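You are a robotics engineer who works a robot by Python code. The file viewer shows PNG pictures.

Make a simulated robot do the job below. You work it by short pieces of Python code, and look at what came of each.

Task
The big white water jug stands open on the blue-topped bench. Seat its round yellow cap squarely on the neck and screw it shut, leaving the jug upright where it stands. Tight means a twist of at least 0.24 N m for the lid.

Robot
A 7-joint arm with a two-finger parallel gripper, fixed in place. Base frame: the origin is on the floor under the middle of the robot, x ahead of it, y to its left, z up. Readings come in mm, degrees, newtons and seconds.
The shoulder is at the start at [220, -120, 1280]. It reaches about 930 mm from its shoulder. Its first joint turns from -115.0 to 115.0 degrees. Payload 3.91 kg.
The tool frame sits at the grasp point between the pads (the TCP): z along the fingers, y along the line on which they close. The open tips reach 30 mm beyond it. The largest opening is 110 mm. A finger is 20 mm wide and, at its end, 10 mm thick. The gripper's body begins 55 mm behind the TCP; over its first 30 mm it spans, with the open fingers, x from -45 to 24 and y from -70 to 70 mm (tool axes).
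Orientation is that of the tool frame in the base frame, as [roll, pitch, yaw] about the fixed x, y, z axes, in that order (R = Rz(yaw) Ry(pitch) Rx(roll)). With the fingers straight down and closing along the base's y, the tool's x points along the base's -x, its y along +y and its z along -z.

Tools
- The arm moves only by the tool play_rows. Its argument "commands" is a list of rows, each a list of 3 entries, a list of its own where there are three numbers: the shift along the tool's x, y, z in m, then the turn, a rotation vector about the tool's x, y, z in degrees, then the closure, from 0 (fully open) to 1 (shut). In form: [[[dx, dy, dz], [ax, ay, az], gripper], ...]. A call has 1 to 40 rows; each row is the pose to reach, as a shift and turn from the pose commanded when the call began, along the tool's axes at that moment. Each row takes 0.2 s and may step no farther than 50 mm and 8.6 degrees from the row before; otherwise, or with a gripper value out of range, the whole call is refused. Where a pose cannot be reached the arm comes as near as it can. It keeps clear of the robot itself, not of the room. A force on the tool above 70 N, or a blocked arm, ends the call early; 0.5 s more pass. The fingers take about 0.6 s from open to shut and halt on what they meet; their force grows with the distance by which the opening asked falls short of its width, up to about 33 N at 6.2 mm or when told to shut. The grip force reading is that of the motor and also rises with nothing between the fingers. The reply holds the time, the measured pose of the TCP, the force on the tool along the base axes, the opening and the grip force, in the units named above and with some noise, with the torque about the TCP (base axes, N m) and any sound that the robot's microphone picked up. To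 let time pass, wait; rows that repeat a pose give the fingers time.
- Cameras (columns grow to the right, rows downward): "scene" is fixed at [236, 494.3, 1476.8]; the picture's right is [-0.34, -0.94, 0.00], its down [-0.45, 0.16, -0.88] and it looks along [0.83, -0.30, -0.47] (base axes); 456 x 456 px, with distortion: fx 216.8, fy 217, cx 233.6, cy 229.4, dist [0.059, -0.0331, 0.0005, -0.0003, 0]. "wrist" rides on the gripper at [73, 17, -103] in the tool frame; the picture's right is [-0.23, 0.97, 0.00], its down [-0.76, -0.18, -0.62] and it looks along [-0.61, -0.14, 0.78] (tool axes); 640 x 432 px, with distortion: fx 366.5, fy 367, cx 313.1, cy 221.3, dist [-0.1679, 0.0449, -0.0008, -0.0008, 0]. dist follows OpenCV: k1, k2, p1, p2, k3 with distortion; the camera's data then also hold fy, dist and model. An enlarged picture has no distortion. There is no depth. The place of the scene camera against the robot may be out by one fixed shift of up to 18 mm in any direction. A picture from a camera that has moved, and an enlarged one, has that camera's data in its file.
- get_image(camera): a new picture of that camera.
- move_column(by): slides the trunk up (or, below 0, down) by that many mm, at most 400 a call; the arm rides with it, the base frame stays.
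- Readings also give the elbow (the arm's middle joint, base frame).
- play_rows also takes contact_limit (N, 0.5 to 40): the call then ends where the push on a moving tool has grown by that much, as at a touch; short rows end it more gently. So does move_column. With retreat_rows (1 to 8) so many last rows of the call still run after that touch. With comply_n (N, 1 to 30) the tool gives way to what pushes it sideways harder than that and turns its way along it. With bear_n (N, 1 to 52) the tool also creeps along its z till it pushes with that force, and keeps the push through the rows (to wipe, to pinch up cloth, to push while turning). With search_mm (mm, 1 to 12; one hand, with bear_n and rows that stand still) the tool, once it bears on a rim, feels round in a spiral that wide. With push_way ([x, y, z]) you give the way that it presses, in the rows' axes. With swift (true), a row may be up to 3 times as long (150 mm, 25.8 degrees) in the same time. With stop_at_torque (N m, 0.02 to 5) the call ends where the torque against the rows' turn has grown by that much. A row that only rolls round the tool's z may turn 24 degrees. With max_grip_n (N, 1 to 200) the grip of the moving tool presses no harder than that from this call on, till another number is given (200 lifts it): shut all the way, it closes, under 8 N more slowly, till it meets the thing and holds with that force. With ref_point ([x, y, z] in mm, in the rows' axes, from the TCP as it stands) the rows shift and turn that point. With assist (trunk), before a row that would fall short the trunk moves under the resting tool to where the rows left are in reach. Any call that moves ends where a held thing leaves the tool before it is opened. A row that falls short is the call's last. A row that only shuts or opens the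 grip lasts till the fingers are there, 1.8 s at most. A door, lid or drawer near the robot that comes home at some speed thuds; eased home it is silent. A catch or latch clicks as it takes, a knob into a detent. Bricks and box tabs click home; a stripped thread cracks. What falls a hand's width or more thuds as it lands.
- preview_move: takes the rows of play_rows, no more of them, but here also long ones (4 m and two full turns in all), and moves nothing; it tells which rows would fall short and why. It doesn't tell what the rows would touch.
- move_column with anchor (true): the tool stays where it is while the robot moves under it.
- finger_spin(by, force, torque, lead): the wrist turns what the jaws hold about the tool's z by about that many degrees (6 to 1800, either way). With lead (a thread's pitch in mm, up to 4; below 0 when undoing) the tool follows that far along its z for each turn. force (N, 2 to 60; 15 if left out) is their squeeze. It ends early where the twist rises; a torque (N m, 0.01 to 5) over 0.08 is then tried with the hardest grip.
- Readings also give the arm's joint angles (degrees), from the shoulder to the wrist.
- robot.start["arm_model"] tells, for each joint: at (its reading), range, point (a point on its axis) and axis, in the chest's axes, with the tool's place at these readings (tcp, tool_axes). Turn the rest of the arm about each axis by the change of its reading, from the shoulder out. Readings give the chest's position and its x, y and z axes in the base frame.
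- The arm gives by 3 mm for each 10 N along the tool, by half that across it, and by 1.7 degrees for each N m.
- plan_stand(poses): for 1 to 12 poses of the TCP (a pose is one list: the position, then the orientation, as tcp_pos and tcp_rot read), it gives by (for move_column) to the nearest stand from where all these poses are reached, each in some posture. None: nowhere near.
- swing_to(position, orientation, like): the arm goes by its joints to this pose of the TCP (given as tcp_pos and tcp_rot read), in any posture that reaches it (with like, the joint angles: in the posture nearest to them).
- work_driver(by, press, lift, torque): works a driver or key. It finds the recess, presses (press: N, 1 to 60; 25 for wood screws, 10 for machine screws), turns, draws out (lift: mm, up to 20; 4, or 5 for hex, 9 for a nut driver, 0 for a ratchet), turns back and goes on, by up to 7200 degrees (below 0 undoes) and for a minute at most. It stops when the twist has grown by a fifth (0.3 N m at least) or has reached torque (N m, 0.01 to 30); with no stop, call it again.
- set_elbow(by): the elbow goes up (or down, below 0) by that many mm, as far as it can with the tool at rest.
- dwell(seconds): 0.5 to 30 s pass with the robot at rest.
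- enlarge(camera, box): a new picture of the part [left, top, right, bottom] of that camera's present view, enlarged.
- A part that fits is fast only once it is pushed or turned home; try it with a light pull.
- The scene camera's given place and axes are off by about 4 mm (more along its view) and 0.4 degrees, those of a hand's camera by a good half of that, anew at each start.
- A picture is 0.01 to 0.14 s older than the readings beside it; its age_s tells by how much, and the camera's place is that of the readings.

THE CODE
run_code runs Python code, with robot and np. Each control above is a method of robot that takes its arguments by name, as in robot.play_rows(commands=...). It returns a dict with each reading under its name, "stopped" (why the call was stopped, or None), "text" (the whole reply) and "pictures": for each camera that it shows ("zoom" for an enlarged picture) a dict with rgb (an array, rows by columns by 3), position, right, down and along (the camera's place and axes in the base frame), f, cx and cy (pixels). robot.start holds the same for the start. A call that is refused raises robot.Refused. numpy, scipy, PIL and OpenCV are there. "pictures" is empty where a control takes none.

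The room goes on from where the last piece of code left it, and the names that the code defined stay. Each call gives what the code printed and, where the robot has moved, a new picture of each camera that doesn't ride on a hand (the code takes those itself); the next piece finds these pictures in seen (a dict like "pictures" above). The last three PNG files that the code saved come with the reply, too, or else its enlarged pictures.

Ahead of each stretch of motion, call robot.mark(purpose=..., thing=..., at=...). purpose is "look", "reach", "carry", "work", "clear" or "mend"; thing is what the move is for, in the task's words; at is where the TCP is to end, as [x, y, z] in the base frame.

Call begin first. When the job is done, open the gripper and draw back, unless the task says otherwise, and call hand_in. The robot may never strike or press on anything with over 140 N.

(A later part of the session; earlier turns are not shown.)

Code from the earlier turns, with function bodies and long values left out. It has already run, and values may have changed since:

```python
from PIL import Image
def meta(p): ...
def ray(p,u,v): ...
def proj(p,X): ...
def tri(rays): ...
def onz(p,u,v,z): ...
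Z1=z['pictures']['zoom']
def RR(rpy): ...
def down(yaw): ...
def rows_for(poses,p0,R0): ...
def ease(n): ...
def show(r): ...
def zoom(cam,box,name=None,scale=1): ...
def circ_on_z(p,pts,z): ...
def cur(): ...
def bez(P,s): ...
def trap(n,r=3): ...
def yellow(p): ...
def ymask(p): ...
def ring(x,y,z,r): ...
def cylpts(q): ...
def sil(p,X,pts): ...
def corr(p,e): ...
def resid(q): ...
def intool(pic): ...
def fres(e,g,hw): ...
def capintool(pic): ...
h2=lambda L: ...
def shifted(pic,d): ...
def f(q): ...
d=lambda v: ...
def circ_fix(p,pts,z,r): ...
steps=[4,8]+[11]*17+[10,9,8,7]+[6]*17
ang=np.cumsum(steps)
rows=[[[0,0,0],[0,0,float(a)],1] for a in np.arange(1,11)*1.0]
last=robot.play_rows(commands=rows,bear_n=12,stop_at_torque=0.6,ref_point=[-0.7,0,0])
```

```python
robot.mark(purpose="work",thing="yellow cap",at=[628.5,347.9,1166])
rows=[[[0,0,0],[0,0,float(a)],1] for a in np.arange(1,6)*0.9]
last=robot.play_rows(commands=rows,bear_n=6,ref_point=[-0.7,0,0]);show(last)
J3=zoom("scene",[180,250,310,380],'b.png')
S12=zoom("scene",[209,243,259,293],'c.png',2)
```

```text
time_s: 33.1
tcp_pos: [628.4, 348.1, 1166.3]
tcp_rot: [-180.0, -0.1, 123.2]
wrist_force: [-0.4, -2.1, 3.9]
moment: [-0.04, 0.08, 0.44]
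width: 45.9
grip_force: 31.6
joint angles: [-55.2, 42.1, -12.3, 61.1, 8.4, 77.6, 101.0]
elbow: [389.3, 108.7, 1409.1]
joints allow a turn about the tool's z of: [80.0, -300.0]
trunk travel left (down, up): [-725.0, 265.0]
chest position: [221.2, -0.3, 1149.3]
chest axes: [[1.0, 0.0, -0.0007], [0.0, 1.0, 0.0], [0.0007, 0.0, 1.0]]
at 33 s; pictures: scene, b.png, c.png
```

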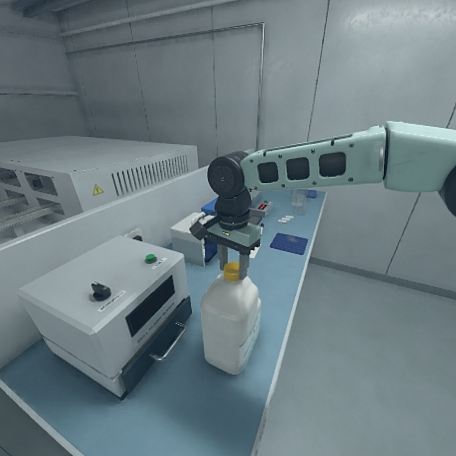

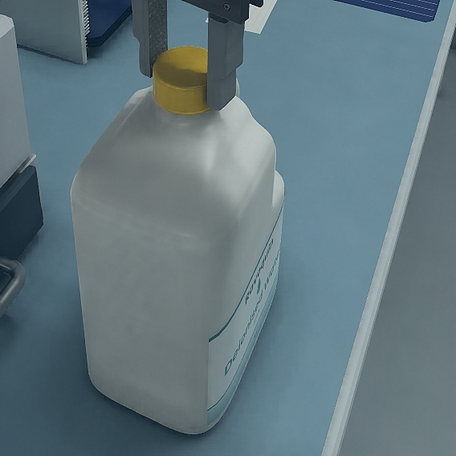

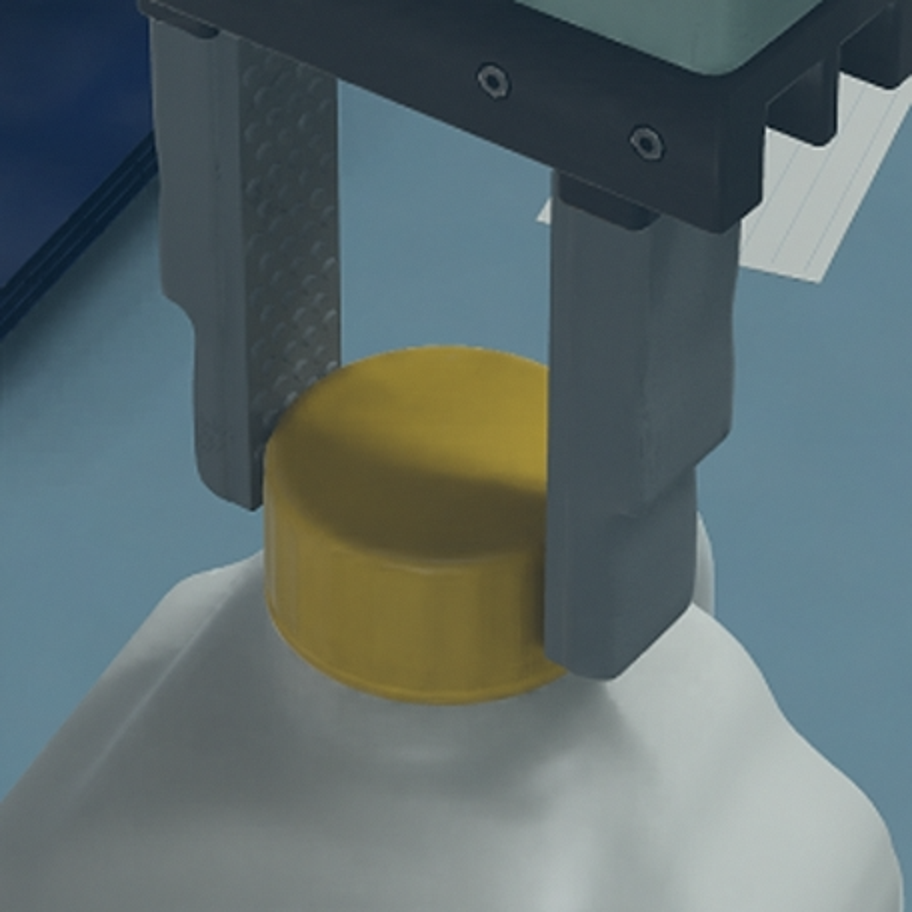

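```python
p0,R0=cur()
P5=np.array([585,300,1290.])
robot.mark(purpose="clear",thing="yellow cap",at=P5.tolist())
poses=[(p0,R0,0.3)]+[(bez([p0,p0+[0,0,95],P5],s),R0,0.3*(1-s)) for s in ease(8)]
last=robot.play_rows(commands=rows_for(poses,p0,R0));show(last)
J4=zoom("scene",[180,250,310,380])
Image.fromarray(np.hstack([Z1['rgb'],J4['rgb']])).save('b.png')
S13=zoom("scene",[209,243,259,293],'c.png',2)
Image.fromarray(robot.get_image(camera="wrist")['pictures']['wrist']['rgb']).save('w.png')
```

```text
time_s: 36.7
tcp_pos: [585.9, 299.5, 1287.2]
tcp_rot: [179.8, 0.1, 122.1]
wrist_force: [-0.4, 0.4, 0.1]
moment: [0.03, 0.04, 0.0]
width: 108.9
grip_force: 0.0
joint angles: [-56.9, 28.8, -13.3, 64.0, 6.2, 87.7, 102.9]
elbow: [348.0, 58.0, 1465.9]
joints allow a turn about the tool's z of: [80.0, -300.0]
trunk travel left (down, up): [-725.0, 265.0]
chest position: [221.3, -0.2, 1149.3]
chest axes: [[1.0, 0.0, -0.0008], [0.0, 1.0, -0.0001], [0.0008, 0.0001, 1.0]]
at 37 s; pictures: scene, b.png, c.png, w.png
```

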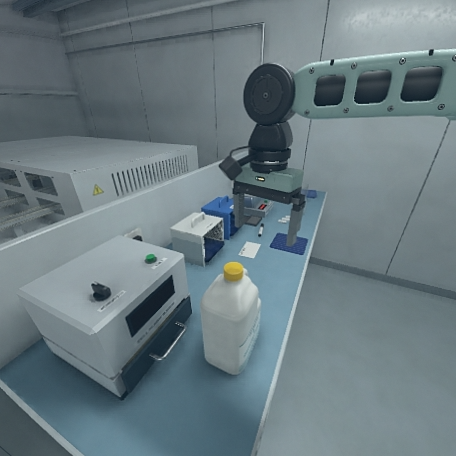

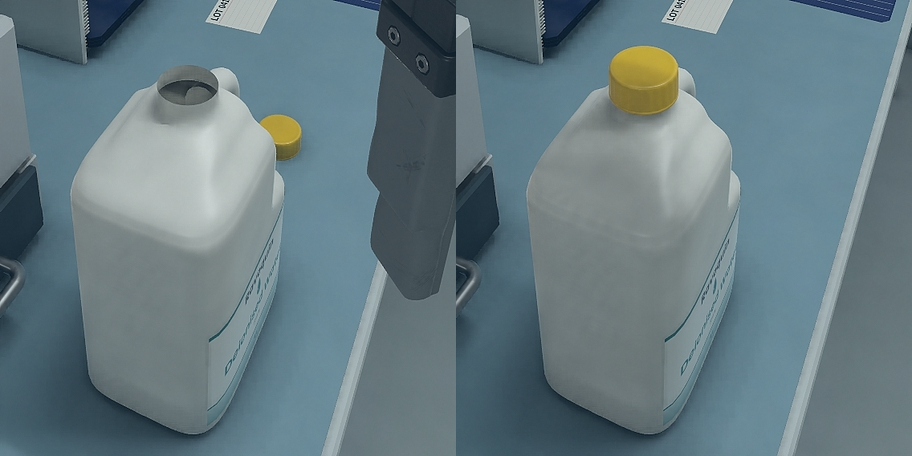

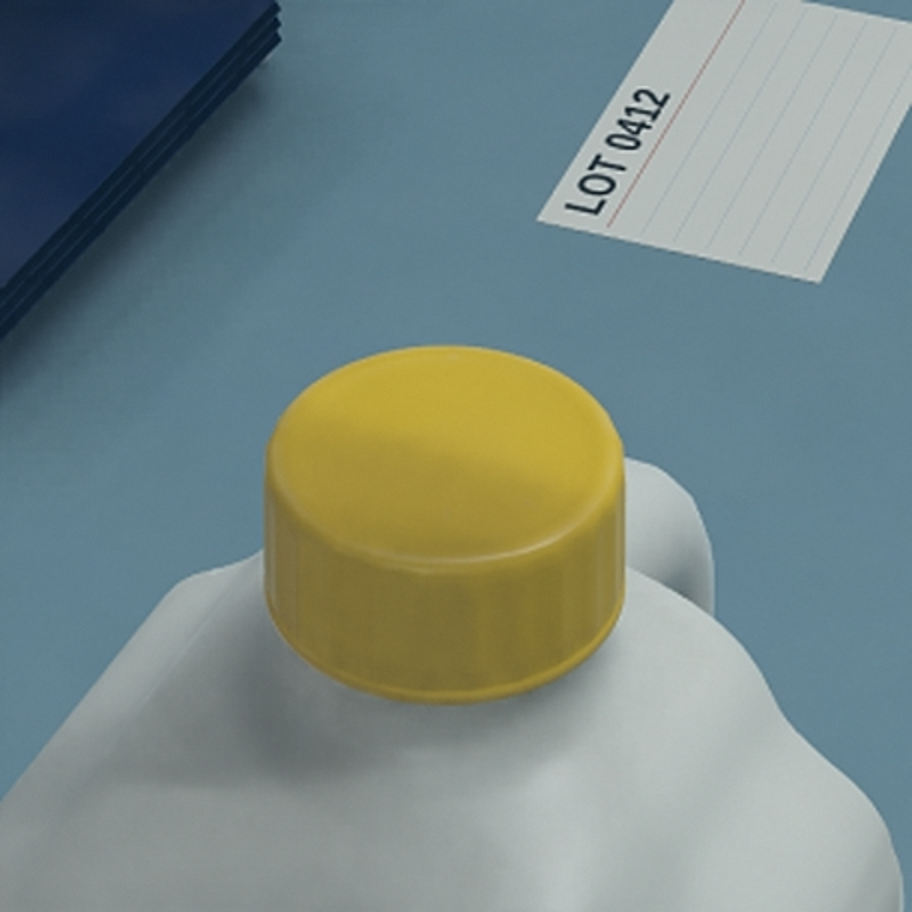

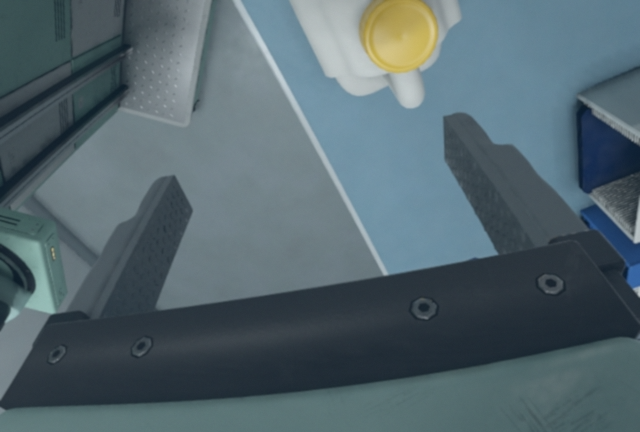

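Request:
hand_in()

```text
Handed in.
```

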